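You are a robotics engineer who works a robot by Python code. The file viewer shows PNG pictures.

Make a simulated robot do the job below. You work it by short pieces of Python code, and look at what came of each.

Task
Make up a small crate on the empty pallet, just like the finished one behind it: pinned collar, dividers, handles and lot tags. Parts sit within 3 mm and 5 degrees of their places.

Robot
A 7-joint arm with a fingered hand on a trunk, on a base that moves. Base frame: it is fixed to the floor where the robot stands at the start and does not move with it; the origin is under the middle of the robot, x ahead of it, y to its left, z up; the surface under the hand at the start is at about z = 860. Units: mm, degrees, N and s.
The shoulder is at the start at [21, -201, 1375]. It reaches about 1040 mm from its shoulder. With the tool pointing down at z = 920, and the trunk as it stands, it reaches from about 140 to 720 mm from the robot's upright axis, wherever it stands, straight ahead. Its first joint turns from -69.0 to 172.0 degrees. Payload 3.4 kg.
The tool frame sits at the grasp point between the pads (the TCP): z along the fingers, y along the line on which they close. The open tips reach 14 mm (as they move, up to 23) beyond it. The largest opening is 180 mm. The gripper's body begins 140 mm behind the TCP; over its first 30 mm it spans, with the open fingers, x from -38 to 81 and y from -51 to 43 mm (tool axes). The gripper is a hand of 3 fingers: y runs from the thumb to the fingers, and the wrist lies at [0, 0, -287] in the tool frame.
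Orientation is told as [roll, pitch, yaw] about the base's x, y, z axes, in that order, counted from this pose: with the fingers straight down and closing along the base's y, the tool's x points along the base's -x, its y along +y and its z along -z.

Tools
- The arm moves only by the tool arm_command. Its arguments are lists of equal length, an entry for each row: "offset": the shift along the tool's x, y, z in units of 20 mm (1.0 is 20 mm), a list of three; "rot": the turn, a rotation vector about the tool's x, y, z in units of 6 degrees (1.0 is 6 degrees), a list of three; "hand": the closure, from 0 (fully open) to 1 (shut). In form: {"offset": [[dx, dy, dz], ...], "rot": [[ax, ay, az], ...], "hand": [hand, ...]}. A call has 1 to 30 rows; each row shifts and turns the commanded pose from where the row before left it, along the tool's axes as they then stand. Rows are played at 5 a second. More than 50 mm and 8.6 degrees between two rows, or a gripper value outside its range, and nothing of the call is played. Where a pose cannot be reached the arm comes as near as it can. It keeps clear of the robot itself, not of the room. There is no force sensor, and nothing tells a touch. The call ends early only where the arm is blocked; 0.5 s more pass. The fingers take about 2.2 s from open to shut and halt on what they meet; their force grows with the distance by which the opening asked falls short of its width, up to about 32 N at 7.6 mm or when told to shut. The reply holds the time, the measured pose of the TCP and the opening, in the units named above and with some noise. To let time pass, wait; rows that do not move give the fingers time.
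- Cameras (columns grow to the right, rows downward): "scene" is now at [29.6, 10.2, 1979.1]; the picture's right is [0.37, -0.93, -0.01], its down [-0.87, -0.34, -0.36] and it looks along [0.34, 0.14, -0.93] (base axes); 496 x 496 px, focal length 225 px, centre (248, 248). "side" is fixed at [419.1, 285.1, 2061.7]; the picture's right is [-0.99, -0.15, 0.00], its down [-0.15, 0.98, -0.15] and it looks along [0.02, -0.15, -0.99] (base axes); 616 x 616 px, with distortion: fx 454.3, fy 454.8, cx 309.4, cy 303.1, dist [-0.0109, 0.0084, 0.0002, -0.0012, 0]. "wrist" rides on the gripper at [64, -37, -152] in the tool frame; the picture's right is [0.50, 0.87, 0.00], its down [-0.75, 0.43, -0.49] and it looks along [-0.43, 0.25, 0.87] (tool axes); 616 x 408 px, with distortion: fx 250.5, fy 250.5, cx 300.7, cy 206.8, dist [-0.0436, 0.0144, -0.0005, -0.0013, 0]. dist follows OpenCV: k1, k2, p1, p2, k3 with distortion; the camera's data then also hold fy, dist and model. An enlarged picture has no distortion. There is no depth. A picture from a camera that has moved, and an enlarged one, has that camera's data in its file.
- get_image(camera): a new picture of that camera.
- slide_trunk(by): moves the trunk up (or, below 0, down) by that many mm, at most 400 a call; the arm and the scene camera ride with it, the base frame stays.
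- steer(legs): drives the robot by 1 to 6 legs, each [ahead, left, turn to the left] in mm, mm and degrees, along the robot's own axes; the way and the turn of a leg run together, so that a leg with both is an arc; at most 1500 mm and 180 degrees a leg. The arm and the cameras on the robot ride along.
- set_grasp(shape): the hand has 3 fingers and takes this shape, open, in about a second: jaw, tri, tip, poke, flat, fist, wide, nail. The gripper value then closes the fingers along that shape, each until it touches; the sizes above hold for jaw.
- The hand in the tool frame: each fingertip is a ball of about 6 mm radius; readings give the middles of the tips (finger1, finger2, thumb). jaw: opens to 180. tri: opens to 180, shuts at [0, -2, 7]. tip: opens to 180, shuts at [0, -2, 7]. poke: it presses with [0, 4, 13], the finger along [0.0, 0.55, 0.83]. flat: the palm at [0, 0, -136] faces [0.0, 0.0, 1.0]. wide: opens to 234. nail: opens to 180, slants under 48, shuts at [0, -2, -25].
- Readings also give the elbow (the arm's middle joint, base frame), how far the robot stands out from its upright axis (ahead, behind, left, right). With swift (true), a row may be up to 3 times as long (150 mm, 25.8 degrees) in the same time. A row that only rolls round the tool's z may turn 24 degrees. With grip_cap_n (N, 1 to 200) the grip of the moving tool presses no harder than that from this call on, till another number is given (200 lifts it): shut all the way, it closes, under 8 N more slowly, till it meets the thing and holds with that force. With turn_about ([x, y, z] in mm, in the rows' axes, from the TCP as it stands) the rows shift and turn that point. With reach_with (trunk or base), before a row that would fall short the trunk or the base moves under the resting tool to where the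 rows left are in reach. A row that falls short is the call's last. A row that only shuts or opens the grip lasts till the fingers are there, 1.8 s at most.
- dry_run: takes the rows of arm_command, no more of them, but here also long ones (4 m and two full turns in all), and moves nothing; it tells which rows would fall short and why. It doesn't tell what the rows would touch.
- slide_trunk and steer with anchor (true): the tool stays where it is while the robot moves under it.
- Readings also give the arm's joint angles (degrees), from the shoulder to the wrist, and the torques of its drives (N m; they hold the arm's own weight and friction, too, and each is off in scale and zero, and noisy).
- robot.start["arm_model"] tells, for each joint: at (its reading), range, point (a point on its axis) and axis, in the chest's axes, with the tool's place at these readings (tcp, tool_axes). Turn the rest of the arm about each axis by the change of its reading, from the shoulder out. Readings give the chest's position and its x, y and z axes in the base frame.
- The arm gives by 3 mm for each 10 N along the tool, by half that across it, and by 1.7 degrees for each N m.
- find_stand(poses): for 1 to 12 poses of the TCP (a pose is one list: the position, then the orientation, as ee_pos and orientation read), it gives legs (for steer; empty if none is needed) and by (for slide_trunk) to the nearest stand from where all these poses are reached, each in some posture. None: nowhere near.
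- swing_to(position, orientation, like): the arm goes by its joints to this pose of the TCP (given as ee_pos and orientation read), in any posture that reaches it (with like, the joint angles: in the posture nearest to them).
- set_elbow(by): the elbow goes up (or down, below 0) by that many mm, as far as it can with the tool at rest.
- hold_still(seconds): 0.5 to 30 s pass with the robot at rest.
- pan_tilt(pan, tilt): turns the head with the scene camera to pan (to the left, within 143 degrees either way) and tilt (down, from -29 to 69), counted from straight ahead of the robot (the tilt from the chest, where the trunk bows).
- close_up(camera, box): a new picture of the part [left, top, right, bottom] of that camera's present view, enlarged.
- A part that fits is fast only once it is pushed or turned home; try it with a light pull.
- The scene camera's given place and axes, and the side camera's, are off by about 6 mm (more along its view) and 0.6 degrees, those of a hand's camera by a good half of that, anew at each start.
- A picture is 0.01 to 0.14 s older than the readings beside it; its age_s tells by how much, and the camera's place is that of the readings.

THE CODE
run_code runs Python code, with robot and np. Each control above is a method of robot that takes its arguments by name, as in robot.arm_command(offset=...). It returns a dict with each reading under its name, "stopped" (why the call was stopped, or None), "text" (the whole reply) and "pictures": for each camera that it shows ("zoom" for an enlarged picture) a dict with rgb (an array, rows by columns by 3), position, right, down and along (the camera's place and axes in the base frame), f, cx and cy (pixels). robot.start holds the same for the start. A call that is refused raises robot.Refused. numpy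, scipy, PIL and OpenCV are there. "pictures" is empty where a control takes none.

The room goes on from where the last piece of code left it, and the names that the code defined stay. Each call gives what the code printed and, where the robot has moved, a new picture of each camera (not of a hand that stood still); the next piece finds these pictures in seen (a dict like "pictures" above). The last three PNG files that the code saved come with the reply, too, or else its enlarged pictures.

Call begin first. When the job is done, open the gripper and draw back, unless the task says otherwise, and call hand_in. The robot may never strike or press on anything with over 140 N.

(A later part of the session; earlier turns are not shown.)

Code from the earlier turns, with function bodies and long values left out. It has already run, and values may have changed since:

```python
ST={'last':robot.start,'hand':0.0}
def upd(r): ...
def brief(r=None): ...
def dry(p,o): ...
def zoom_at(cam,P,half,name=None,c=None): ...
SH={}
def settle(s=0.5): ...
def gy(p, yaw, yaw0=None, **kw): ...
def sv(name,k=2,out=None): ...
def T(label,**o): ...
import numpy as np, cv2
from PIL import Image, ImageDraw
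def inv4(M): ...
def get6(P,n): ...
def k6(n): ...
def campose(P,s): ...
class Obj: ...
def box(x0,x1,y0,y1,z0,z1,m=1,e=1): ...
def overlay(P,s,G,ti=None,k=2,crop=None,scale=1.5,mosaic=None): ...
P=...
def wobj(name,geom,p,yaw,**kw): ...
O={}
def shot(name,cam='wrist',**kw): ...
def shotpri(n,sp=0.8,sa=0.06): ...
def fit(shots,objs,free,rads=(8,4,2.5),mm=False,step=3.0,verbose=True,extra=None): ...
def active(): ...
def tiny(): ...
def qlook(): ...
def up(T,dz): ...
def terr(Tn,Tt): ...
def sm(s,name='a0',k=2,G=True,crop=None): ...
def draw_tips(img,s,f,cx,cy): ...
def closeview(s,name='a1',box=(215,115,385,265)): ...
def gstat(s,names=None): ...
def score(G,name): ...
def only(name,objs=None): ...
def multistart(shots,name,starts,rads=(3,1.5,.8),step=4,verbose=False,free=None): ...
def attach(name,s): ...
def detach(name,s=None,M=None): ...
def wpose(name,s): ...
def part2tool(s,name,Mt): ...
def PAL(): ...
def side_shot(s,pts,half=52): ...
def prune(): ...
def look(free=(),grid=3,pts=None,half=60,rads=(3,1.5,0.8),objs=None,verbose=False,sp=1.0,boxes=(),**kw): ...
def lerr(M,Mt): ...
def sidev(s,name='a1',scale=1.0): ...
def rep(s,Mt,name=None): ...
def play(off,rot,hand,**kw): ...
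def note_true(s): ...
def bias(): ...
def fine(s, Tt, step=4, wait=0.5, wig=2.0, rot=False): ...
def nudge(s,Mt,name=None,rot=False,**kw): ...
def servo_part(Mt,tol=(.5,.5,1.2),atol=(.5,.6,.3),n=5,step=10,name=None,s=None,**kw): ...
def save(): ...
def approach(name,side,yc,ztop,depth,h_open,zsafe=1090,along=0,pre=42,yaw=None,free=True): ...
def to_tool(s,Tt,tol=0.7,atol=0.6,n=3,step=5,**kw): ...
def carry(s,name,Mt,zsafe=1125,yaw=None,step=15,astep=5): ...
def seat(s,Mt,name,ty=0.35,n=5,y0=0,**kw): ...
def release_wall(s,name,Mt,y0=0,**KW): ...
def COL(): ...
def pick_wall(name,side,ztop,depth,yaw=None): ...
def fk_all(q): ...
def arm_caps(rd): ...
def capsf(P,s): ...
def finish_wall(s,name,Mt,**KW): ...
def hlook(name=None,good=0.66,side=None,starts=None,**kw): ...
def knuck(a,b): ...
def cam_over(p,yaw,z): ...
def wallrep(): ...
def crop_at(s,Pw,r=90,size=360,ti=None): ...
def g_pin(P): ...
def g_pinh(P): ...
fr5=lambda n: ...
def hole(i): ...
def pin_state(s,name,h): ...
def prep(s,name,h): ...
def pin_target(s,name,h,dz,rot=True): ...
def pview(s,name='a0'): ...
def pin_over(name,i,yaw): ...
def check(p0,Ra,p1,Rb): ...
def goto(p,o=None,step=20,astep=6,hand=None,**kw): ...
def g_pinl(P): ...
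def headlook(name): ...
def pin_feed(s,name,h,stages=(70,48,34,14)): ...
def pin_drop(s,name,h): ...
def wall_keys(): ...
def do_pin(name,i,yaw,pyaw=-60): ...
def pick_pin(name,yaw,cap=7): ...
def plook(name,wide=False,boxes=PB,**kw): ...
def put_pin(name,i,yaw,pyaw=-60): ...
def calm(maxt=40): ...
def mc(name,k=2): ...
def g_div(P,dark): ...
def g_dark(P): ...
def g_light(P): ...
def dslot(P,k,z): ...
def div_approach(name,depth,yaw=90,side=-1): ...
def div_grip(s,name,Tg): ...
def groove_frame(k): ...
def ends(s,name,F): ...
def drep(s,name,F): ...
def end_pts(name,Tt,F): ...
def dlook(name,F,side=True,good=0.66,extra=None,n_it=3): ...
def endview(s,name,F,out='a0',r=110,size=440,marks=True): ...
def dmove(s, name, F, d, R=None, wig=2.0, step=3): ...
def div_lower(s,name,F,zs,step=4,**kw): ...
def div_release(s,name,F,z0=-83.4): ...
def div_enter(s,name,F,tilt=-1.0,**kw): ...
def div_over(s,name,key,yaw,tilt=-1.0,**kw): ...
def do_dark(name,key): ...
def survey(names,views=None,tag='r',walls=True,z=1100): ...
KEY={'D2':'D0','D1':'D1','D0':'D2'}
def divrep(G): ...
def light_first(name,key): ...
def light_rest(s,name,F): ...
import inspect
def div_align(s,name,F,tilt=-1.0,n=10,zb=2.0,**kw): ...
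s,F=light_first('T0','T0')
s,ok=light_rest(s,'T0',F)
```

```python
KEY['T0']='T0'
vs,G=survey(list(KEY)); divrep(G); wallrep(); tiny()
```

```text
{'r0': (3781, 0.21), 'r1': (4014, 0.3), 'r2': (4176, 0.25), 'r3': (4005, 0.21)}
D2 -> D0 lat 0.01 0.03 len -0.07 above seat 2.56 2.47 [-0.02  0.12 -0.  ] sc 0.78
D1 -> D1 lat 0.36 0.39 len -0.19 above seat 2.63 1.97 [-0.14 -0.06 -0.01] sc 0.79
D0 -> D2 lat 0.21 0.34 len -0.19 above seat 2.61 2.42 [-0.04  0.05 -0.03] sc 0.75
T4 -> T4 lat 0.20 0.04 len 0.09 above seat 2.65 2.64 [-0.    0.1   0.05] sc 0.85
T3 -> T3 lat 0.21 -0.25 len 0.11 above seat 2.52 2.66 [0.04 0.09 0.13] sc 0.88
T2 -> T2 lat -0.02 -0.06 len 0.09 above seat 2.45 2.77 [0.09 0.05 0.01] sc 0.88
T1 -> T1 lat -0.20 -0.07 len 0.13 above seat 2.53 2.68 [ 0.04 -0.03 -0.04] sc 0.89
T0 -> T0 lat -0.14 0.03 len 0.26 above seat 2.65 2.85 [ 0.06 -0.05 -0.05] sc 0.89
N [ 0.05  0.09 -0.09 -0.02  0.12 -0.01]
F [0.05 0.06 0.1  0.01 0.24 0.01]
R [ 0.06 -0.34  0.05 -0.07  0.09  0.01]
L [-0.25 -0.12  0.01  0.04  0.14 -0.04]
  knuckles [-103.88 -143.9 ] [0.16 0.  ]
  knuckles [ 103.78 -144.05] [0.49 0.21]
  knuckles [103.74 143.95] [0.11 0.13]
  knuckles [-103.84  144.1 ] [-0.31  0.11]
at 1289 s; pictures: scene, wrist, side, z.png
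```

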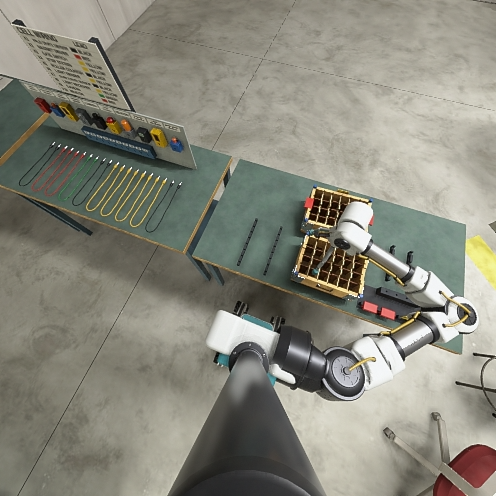

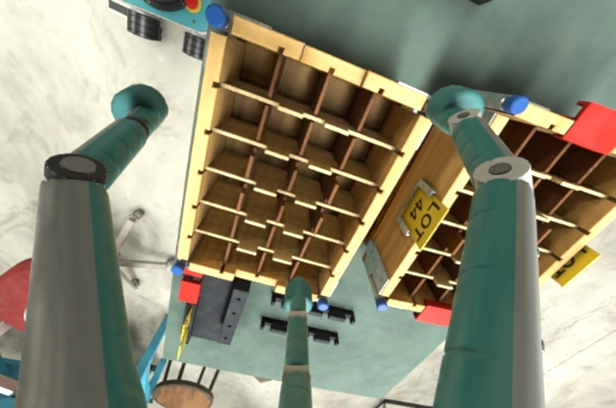

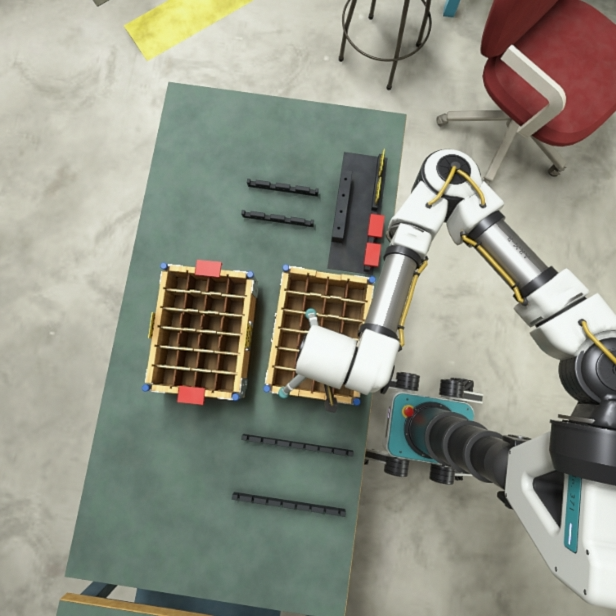

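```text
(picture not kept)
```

```python
save()
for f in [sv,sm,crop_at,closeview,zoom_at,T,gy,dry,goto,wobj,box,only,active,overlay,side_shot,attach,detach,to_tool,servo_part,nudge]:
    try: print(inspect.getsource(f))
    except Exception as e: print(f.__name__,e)
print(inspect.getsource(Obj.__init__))
print(list(O)); print(list(SH))
for p in [[300,-40,930],[300,-115,930],[305,-205,940],[305,-280,940]]:
    for y in (-90,90):
        print(p,y,dry(p,[0,0,y]))
```

```text
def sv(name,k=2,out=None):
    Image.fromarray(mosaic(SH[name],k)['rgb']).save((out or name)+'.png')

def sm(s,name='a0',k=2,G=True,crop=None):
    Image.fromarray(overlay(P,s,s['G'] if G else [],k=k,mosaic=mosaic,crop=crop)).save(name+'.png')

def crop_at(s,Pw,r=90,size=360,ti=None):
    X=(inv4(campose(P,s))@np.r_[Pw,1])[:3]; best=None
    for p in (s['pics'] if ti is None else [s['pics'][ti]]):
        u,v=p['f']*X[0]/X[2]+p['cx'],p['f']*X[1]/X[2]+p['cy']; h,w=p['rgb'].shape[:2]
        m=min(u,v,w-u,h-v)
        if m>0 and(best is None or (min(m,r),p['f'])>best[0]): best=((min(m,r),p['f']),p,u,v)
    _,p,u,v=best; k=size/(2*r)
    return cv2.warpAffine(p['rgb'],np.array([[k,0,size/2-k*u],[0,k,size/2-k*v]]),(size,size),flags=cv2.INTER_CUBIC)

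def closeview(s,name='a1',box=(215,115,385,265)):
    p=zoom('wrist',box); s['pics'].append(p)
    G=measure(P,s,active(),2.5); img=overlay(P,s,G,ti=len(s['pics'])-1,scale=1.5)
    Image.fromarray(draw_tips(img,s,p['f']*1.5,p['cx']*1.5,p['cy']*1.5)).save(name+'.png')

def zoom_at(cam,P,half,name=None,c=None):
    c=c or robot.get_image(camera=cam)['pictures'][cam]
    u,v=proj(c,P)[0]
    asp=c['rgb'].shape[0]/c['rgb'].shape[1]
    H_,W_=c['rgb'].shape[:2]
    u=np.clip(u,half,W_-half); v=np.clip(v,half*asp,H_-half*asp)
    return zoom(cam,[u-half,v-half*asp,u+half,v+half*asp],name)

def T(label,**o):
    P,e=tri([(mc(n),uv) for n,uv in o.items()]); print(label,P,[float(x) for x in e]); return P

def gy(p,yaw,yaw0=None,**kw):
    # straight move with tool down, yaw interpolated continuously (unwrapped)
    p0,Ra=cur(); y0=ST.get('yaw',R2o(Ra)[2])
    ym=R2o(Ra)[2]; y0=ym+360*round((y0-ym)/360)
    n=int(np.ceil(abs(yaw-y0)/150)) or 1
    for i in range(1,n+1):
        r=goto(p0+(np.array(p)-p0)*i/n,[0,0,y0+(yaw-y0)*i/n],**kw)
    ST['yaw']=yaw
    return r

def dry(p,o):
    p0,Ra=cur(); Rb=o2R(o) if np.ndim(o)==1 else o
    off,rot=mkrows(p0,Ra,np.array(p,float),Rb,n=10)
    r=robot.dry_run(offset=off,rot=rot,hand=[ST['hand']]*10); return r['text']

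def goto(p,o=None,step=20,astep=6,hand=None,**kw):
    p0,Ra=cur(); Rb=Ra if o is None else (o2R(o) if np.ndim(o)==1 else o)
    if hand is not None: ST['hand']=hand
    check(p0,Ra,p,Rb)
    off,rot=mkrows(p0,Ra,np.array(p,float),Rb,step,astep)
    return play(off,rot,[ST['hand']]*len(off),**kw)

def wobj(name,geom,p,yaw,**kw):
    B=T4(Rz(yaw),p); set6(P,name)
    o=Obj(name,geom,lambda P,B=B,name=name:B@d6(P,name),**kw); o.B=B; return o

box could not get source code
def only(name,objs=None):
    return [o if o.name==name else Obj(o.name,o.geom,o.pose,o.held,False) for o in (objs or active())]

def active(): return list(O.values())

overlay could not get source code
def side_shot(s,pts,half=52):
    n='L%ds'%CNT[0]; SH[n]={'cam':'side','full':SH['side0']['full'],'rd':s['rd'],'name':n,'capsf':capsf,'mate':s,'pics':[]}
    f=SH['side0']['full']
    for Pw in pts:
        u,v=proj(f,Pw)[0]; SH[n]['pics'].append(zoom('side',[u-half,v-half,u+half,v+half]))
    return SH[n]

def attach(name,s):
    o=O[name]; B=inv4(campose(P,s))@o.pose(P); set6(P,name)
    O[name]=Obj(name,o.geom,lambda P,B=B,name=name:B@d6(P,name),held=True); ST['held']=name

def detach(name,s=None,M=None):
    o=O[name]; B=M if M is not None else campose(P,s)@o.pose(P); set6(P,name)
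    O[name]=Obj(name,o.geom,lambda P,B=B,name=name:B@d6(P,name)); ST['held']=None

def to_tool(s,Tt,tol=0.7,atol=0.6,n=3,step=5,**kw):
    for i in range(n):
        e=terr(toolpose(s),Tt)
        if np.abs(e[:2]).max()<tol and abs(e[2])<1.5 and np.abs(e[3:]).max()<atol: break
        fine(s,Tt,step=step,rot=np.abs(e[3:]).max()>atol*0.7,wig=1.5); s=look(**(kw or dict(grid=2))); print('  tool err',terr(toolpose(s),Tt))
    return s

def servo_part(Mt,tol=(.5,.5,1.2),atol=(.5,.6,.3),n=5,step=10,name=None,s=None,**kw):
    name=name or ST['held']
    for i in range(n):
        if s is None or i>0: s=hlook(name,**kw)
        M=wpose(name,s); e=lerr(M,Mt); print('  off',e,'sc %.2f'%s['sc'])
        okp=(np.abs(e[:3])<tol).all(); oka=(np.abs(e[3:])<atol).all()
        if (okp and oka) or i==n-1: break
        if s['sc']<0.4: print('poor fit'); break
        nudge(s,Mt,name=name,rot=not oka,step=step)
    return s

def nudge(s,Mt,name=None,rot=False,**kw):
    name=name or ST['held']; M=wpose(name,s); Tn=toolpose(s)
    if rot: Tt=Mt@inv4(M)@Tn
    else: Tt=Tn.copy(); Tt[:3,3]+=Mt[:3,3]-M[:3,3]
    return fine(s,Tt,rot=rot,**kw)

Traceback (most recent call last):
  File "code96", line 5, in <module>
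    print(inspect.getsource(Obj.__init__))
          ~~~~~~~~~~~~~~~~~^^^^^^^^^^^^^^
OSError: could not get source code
at 1289 s; pictures: none, as the robot has not moved
```

```python
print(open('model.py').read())
print(list(O)); print(list(SH))
for p in [[300,-40,930],[300,-115,930],[305,-205,940],[305,-280,940]]:
    for y in (-90,90):
        print(p,y,dry(p,[0,0,y]))
```

```text
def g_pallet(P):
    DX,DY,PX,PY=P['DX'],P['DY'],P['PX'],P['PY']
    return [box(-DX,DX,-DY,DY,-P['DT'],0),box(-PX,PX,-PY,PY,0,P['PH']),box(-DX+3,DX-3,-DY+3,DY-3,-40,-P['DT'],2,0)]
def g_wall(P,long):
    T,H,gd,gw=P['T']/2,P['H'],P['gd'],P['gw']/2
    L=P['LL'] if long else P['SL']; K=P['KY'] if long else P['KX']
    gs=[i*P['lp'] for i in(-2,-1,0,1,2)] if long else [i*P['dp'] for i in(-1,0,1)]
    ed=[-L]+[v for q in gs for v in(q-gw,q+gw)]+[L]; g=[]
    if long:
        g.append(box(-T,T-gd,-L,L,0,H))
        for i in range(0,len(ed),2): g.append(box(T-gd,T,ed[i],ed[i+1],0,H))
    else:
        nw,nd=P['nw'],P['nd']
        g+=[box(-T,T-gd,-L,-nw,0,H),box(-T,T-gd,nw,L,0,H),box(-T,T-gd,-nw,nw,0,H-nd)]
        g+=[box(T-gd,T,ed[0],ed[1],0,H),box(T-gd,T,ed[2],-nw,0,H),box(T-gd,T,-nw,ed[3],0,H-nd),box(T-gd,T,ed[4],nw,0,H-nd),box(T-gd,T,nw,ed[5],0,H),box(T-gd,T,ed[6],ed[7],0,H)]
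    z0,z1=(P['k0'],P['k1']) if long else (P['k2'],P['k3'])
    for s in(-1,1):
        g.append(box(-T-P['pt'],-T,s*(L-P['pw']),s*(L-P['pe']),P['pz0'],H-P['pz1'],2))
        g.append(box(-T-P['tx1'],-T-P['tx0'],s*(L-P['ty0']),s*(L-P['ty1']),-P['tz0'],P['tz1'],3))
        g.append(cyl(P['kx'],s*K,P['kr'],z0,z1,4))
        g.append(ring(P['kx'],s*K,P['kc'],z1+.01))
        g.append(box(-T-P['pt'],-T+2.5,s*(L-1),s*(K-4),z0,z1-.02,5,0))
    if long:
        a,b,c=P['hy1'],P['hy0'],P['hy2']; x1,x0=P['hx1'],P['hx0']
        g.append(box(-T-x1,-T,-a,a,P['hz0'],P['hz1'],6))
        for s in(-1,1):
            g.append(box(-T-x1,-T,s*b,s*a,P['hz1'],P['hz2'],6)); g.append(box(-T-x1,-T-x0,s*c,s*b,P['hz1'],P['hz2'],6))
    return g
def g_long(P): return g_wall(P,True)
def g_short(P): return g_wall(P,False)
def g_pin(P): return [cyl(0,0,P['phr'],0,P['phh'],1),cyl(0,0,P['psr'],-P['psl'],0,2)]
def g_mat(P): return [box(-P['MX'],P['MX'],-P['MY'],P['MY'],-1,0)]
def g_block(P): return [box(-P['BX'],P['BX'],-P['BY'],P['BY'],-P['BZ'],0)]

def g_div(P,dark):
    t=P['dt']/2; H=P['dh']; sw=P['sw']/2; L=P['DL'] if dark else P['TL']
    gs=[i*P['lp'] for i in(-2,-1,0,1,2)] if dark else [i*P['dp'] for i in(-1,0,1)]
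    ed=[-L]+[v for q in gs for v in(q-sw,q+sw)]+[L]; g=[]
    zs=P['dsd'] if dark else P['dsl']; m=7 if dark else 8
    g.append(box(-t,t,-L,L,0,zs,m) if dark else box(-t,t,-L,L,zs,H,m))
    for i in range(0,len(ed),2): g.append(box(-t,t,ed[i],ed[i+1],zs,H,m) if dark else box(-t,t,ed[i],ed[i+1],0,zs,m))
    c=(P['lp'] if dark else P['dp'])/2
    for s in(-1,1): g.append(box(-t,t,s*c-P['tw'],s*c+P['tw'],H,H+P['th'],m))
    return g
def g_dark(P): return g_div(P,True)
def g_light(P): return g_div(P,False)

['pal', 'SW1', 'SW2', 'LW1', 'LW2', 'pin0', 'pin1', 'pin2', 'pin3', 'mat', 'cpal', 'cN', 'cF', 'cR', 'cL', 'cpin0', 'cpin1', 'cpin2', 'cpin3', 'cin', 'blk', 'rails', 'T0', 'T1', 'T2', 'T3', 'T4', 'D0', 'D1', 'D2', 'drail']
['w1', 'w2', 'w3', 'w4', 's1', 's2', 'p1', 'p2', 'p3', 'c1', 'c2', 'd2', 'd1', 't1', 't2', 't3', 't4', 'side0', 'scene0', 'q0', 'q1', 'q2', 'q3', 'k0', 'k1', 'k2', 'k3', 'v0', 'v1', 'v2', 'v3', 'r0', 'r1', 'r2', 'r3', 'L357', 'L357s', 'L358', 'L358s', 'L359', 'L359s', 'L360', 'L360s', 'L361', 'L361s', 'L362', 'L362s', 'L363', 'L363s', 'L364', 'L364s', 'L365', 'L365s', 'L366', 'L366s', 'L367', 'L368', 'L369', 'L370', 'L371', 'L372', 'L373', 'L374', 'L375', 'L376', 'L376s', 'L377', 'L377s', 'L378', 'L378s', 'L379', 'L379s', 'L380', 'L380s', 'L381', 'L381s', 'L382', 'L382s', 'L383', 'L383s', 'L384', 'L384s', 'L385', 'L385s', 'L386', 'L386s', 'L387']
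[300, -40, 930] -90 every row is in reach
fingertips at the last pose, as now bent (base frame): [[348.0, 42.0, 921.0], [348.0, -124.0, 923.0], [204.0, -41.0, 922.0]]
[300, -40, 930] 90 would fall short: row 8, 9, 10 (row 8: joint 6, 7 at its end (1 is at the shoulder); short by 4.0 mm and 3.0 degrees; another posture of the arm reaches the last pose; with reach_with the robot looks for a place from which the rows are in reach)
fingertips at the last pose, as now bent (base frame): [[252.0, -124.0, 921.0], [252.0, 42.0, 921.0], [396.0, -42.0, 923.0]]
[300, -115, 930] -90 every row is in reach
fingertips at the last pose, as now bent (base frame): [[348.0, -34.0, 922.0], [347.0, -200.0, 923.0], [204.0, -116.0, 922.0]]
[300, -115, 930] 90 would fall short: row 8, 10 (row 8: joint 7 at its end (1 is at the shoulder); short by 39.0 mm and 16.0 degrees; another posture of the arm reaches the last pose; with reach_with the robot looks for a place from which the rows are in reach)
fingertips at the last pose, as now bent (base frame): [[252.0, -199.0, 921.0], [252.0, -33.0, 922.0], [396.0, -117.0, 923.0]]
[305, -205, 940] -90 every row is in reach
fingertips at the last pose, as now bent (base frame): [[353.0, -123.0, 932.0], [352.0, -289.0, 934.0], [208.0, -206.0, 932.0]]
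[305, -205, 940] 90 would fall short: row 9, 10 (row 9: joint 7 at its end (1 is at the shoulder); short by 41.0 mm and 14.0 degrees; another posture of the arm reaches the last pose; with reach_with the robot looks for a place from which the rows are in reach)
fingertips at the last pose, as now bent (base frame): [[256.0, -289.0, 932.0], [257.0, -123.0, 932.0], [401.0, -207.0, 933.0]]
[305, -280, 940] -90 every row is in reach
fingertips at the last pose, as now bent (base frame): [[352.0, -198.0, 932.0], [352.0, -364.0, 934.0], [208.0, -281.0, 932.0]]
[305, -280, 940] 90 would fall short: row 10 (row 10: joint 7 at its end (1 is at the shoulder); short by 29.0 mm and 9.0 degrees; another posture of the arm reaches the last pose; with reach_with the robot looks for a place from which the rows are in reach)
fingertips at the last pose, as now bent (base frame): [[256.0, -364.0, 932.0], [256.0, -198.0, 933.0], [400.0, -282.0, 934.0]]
at 1289 s; pictures: scene, wrist, side
```

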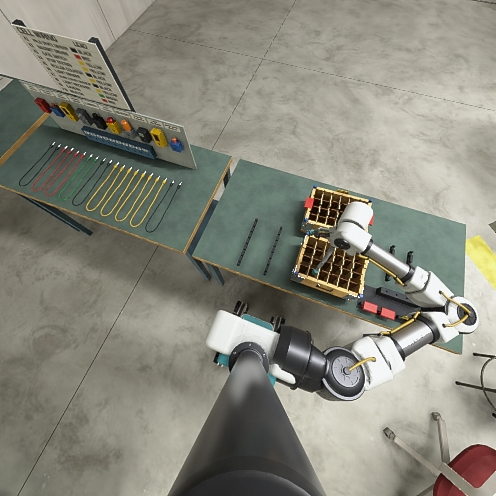

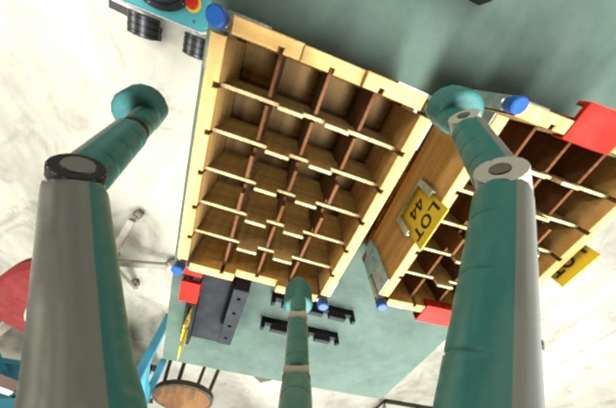

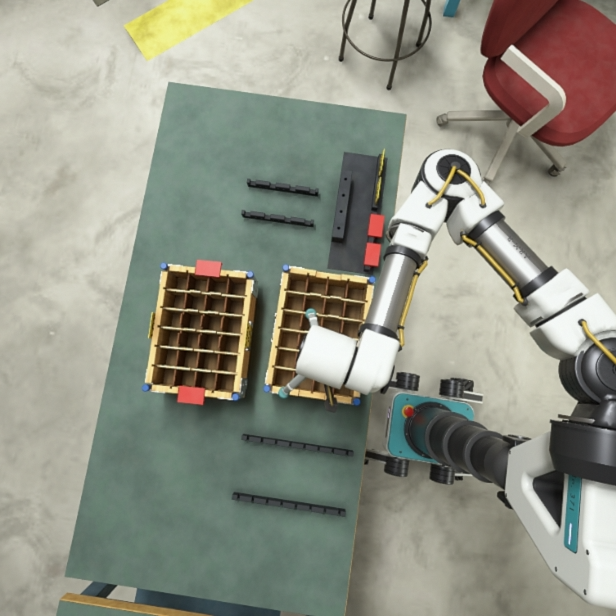

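```python
def montage(items,size=330,cols=4,name='a0'):
    ims=[]
    for n,Pw,mmr in items:
        s_=SH[n]
        try:
            X=(inv4(campose(P,s_))@np.r_[Pw,1])[:3]
            best=None
            for ti,p in enumerate(s_['pics']):
                u,v=p['f']*X[0]/X[2]+p['cx'],p['f']*X[1]/X[2]+p['cy']; h,w=p['rgb'].shape[:2]
                r=p['f']*mmr/X[2]; m=min(u,v,w-u,h-v)
                if m>0 and (best is None or (min(m/r,.8),p['f'])>best[0]): best=((min(m/r,.8),p['f']),p,u,v,r)
            _,p,u,v,r=best; k=size/(2*r)
            im=cv2.warpAffine(p['rgb'],np.array([[k,0,size/2-k*u],[0,k,size/2-k*v]]),(size,size),flags=cv2.INTER_CUBIC)
        except Exception as e:
            continue
        im=im.copy(); cv2.putText(im,n,(4,16),cv2.FONT_HERSHEY_SIMPLEX,.55,(0,255,255),2); ims.append(im)
    while len(ims)%cols: ims.append(np.zeros((size,size,3),np.uint8))
    Image.fromarray(np.vstack([np.hstack(ims[i:i+cols]) for i in range(0,len(ims),cols)])).save(name+'.png')
CP=O['cpal'].pose(P)
hL=(O['cL'].pose(P)@[-5,0,85,1])[:3]; hR=(O['cR'].pose(P)@[-5,0,85,1])[:3]
print(hL,hR)
montage([(n,hL,55) for n in ['c1','c2','w4','p2','r2','r3']]+[(n,hR,55) for n in ['c1','c2','w4','p2','t1','r2','r3','p1']],name='a0')
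montage([(n,[302,y,895],55) for y in(-40,-115) for n in ['p1','p2','p3','s1','s2','w1','w2','w3','w4','d1','d2']],name='a1')
print({k:round(P[k],2) for k in ['T','H','nw','nd','hy0','hy1','hy2','hx0','hx1','hz0','hz1','hz2','gd','gw']})
```

```text
[682.89 377.11 991.48] [699.25  81.56 991.48]
{'T': 14.2, 'H': np.float64(89.21), 'nw': 31, 'nd': 10, 'hy0': 32, 'hy1': np.float64(35.1), 'hy2': np.float64(25.95), 'hx0': 4.5, 'hx1': np.float64(5.3), 'hz0': np.float64(34.16), 'hz1': np.float64(38.33), 'hz2': np.float64(71.41), 'gd': 5, 'gw': 4.8}
at 1289 s; pictures: a0.png, a1.png
```

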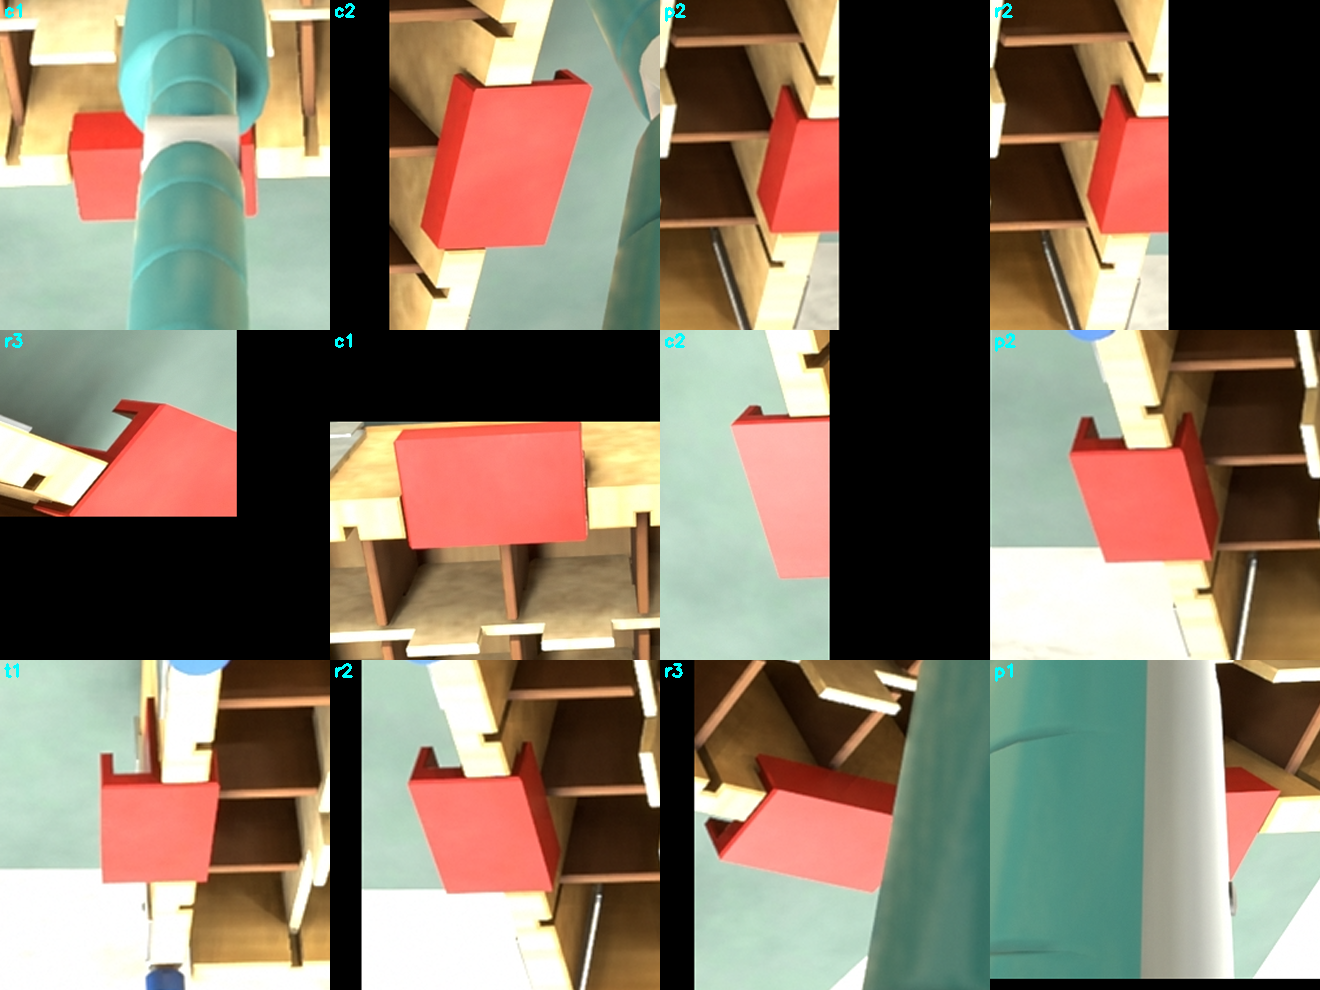

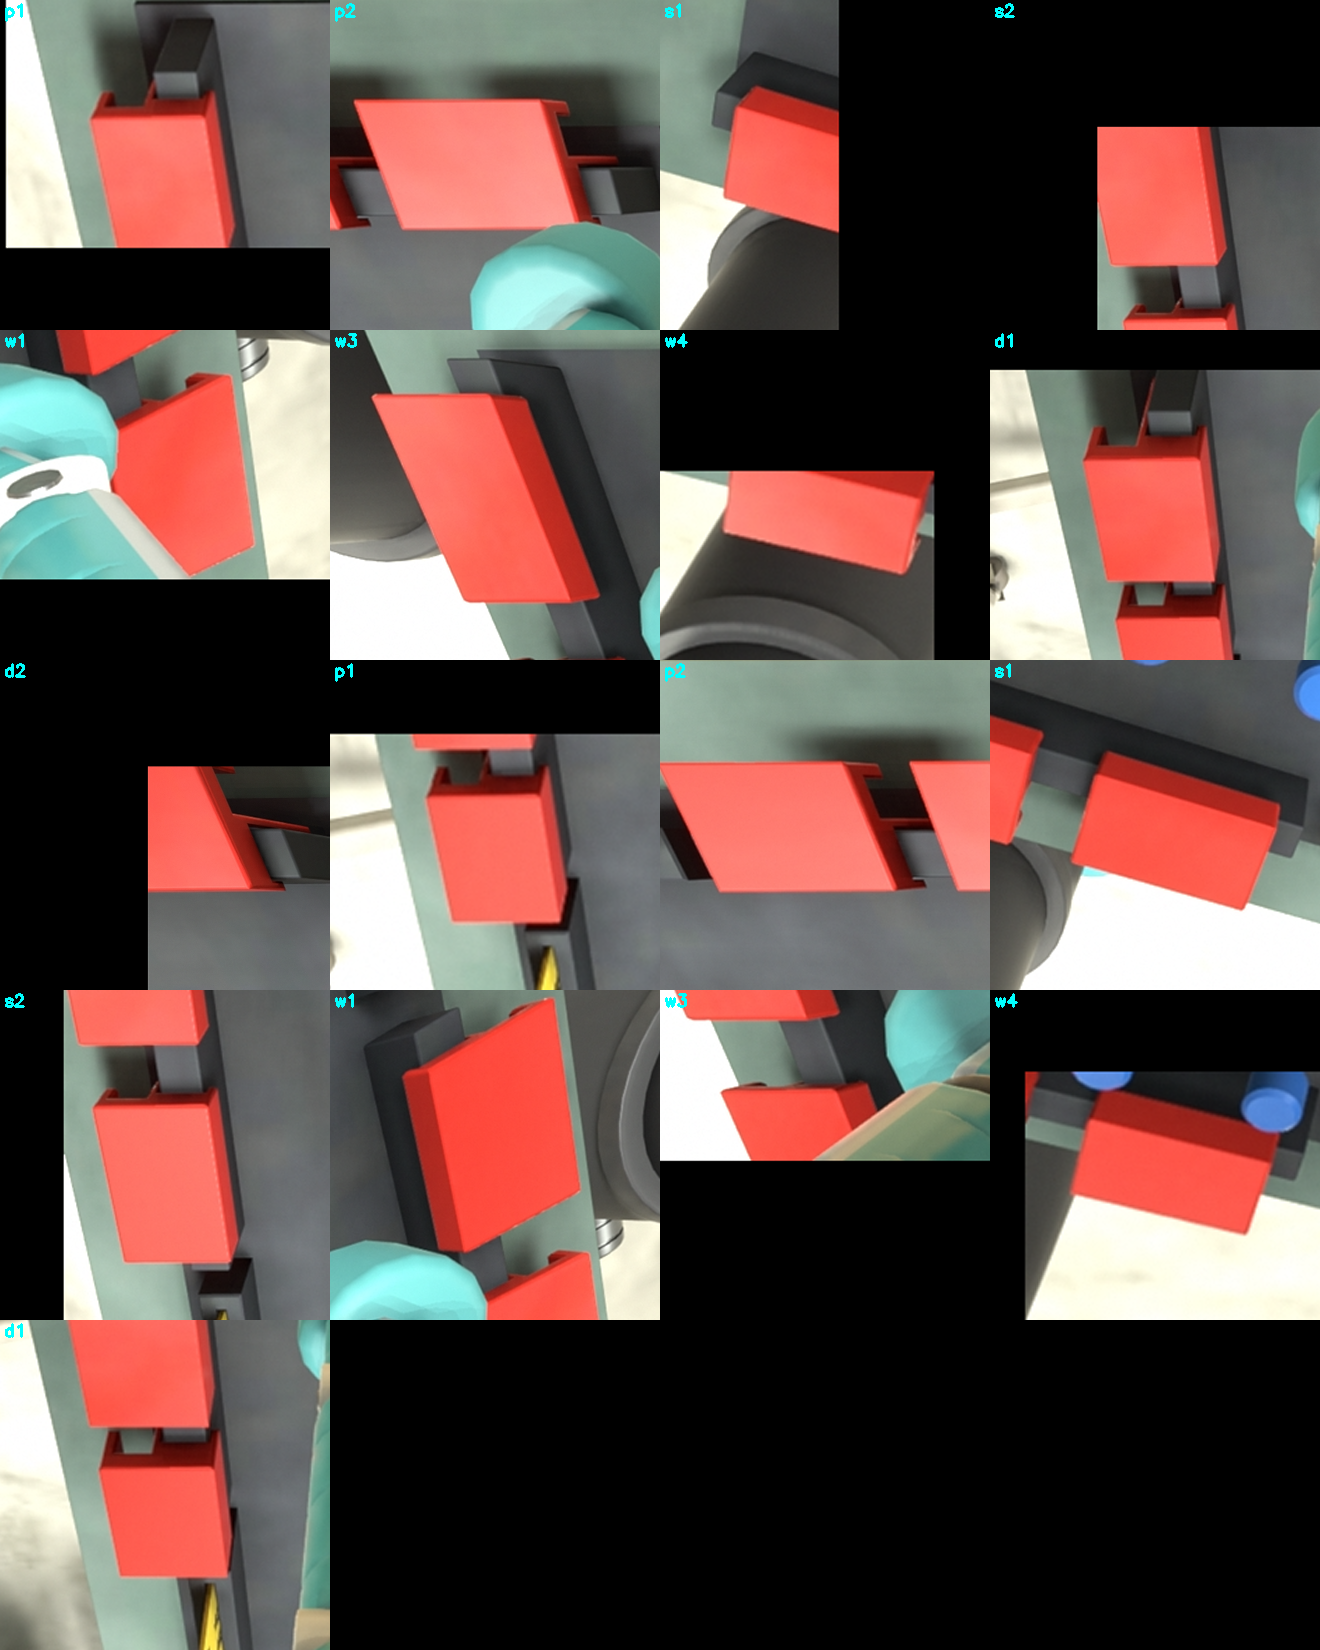

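```python
print([ (j['range']) for j in robot.start['arm_model']['joints']] if 'joints' in robot.start['arm_model'] else robot.start['arm_model'])
tN=(O['cN'].pose(P)@[-10,0,70,1])[:3]; tF=(O['cF'].pose(P)@[-10,0,80,1])[:3]
def view(n,p,y,pts,half=52,grid=2):
    gy(p,y); settle(.9); s=shot(n,grid=grid,pts=pts,half=half); shotpri(n)
    s['G'],_=fit([n],active(),k6('S'+n),rads=(3,1.5,.8),mm=True,verbose=False); print(n,get6(P,'S'+n)); return s
ST['hand']=0.0
view('h1',[570,440,1040],-40,[hL])
view('h2',[620,300,1045],-5,[hL,tF])
view('h3',[490,224,1045],-12,[tN,tN+[0,25,-20],tN+[0,-25,-20]])
view('h4',[560,130,1045],45,[tN,tN+[0,25,-20],tN+[0,-25,-20]])
view('h5',[580,20,1040],-25,[hR])
montage([('h1',hL,45),('h2',hL,45),('h5',hR,45),('h3',tN,55),('h4',tN,55),('h2',tF,55)],size=480,cols=3)
```

```text
{'at': [82.27, 76.91, -74.7, 123.38, 92.5, -97.53, -43.64], 'range': [[-66.0, 170.0], [-23.0, 147.0], [-147.0, 147.0], [2.0, 144.0], [-164.0, 164.0], [-115.0, 115.0], [-172.0, 172.0]], 'point': [[17.3, -118.3, 1.3], [17.3, -193.2, 1.7], [43.2, -305.7, -1.1], [134.7, -561.0, -3.4], [235.4, -501.6, 12.8], [448.5, -373.7, 44.1], [448.8, -374.3, -10.9]], 'axis': [[0.0, -1.0, 0.0056], [-0.1326, -0.0056, -0.9912], [0.2244, -0.9742, -0.0245], [-0.1269, -0.0542, 0.9904], [0.6834, 0.719, 0.1268], [0.7238, -0.6899, 0.0109], [0.0049, -0.0106, -0.9999]], 'slides': [False, False, False, False, False, False, False], 'tcp': [450.0, -376.7, -243.1], 'tool_axes': [[-1.0, -0.0002, -0.0049], [-0.0001, 0.9999, -0.0106], [0.0049, -0.0106, -0.9999]]}
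h1 [ 1.09  0.03  0.74  0.02 -0.02  0.06]
h2 [-0.21 -0.37  0.71 -0.07 -0.09 -0.02]
h3 [-0.25 -0.27  0.03 -0.02 -0.03 -0.05]
h4 [ 0.29  0.12  0.49  0.03 -0.03  0.07]
h5 [ 1.54 -0.13 -1.43  0.04  0.06 -0.05]
at 1307 s; pictures: scene, wrist, side, a0.png
```

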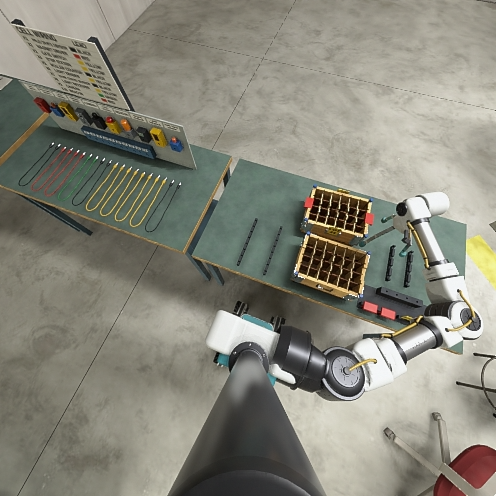

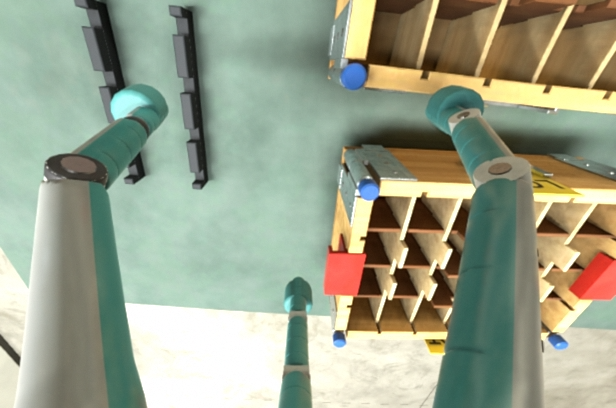

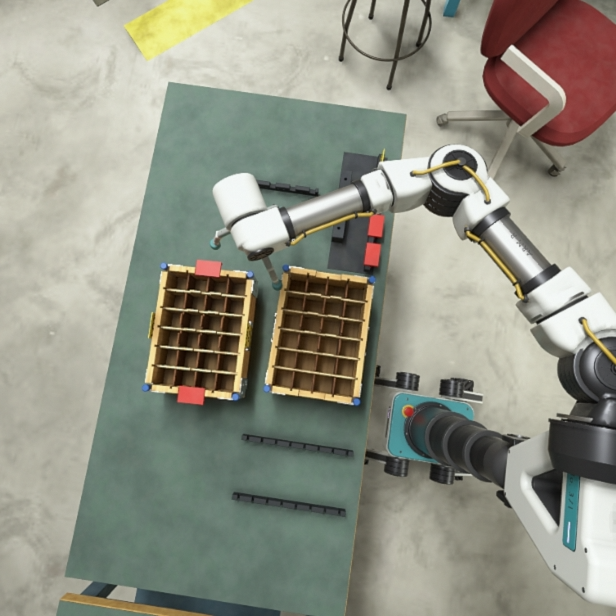

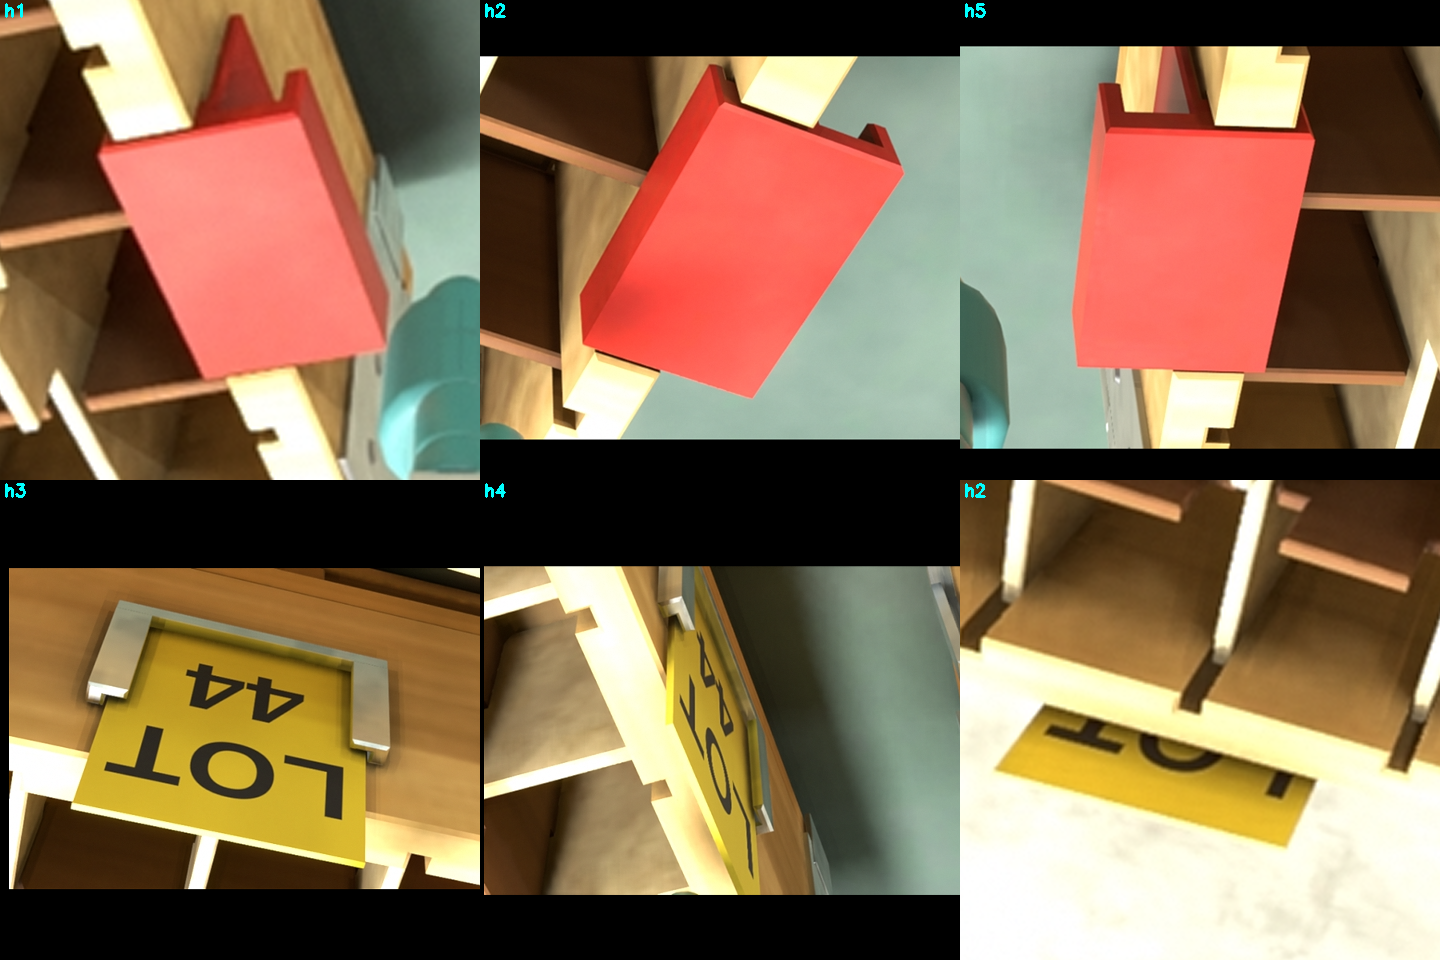

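```python
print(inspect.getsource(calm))
gy([460,200,1200],0); settle(.5)
r=upd(robot.steer(legs=[[-45,-324,0]])); print(r['text'][:900])
calm(60); brief()
```

```text
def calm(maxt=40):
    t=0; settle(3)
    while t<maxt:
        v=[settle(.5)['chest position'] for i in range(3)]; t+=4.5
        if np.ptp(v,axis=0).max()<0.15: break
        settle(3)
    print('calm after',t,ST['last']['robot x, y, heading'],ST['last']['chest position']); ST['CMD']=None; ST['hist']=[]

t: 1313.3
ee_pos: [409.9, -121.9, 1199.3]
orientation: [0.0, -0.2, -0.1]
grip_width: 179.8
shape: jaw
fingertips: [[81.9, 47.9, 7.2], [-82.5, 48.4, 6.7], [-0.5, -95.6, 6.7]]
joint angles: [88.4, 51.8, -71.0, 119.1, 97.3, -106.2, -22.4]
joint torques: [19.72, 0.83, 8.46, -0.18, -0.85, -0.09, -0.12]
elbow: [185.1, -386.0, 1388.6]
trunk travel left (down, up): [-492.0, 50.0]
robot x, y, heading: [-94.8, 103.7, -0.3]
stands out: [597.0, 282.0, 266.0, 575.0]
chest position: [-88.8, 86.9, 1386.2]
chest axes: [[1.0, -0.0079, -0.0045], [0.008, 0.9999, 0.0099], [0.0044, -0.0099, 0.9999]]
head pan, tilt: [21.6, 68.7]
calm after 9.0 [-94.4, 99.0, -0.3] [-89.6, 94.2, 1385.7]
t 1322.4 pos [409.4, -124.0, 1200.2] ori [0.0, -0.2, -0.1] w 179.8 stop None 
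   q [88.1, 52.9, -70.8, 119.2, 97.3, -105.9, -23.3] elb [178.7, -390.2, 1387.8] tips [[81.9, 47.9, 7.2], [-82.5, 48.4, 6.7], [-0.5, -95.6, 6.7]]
at 1322 s; pictures: scene, wrist, side
```

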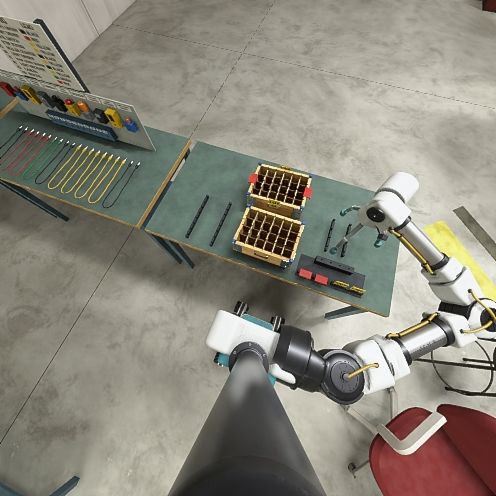

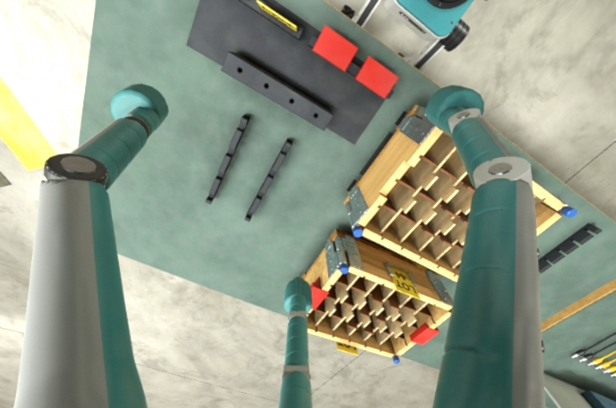

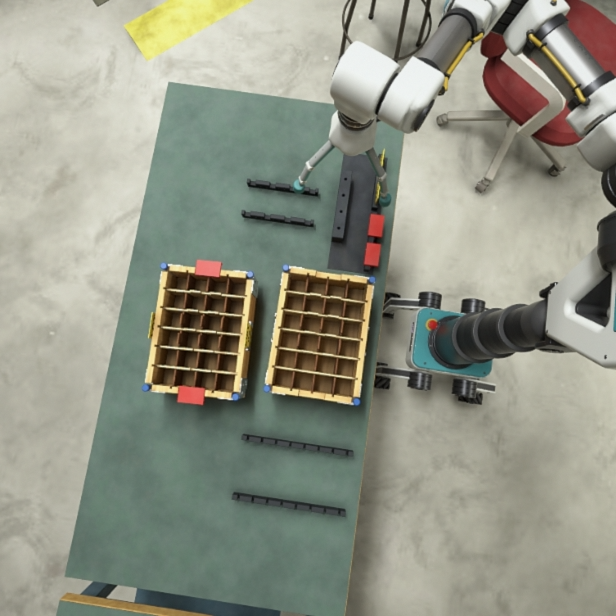

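```python
hA=np.array([302,-40,895.]); hB=np.array([302,-115,895.]); gA=np.array([305,-205,905.]); gB=np.array([305,-280,905.])
def view(n,p,y,pts,half=52,grid=2,rads=(5,3,1.5,.8)):
    gy(p,y); settle(.9); s=shot(n,grid=grid,pts=pts,half=half); shotpri(n,2.0,0.15)
    s['G'],_=fit([n],active(),k6('S'+n),rads=rads,mm=True,verbose=False); print(n,get6(P,'S'+n)); return s
gy([400,-160,1060],20)
view('g1',[310,-270,985],42,[hB+[0,-25,0],hA,gA,gB])
view('g4',[400,-110,985],130,[hA,hB])
view('g6',[410,-240,985],130,[gA,gB])
view('g5',[290,-240,985],-50,[gA,gB])
view('g3',[290,-100,985],-50,[hA,hB])
gy([300,-100,1040],-90)
view('g2',[305,40,1040],-140,[hA+[0,25,0],hB])
montage([('g1',hB,45),('g2',hA,45),('g3',hA,45),('g3',hB,45),('g4',hA,45),('g4',hB,45)],size=480,cols=3,name='a0')
montage([('g1',gA,55),('g1',gB,55),('g5',gA,55),('g5',gB,55),('g6',gA,55),('g6',gB,55)],size=480,cols=3,name='a1')
```

```text
g1 [ 0.08 -0.73 -0.18  0.11 -0.05 -0.01]
g4 [ 1.1  -0.72  0.48  0.16  0.02  0.08]
g6 [-2.   -0.18  0.01  0.03  0.1  -0.02]
g5 [-0.79 -0.48  0.89 -0.15 -0.05 -0.  ]
g3 [ 0.11  0.69 -0.12 -0.01 -0.03 -0.05]
g2 [ 0.13 -0.88  0.16  0.05 -0.03  0.03]
at 1351 s; pictures: scene, wrist, side, a0.png, a1.png
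```

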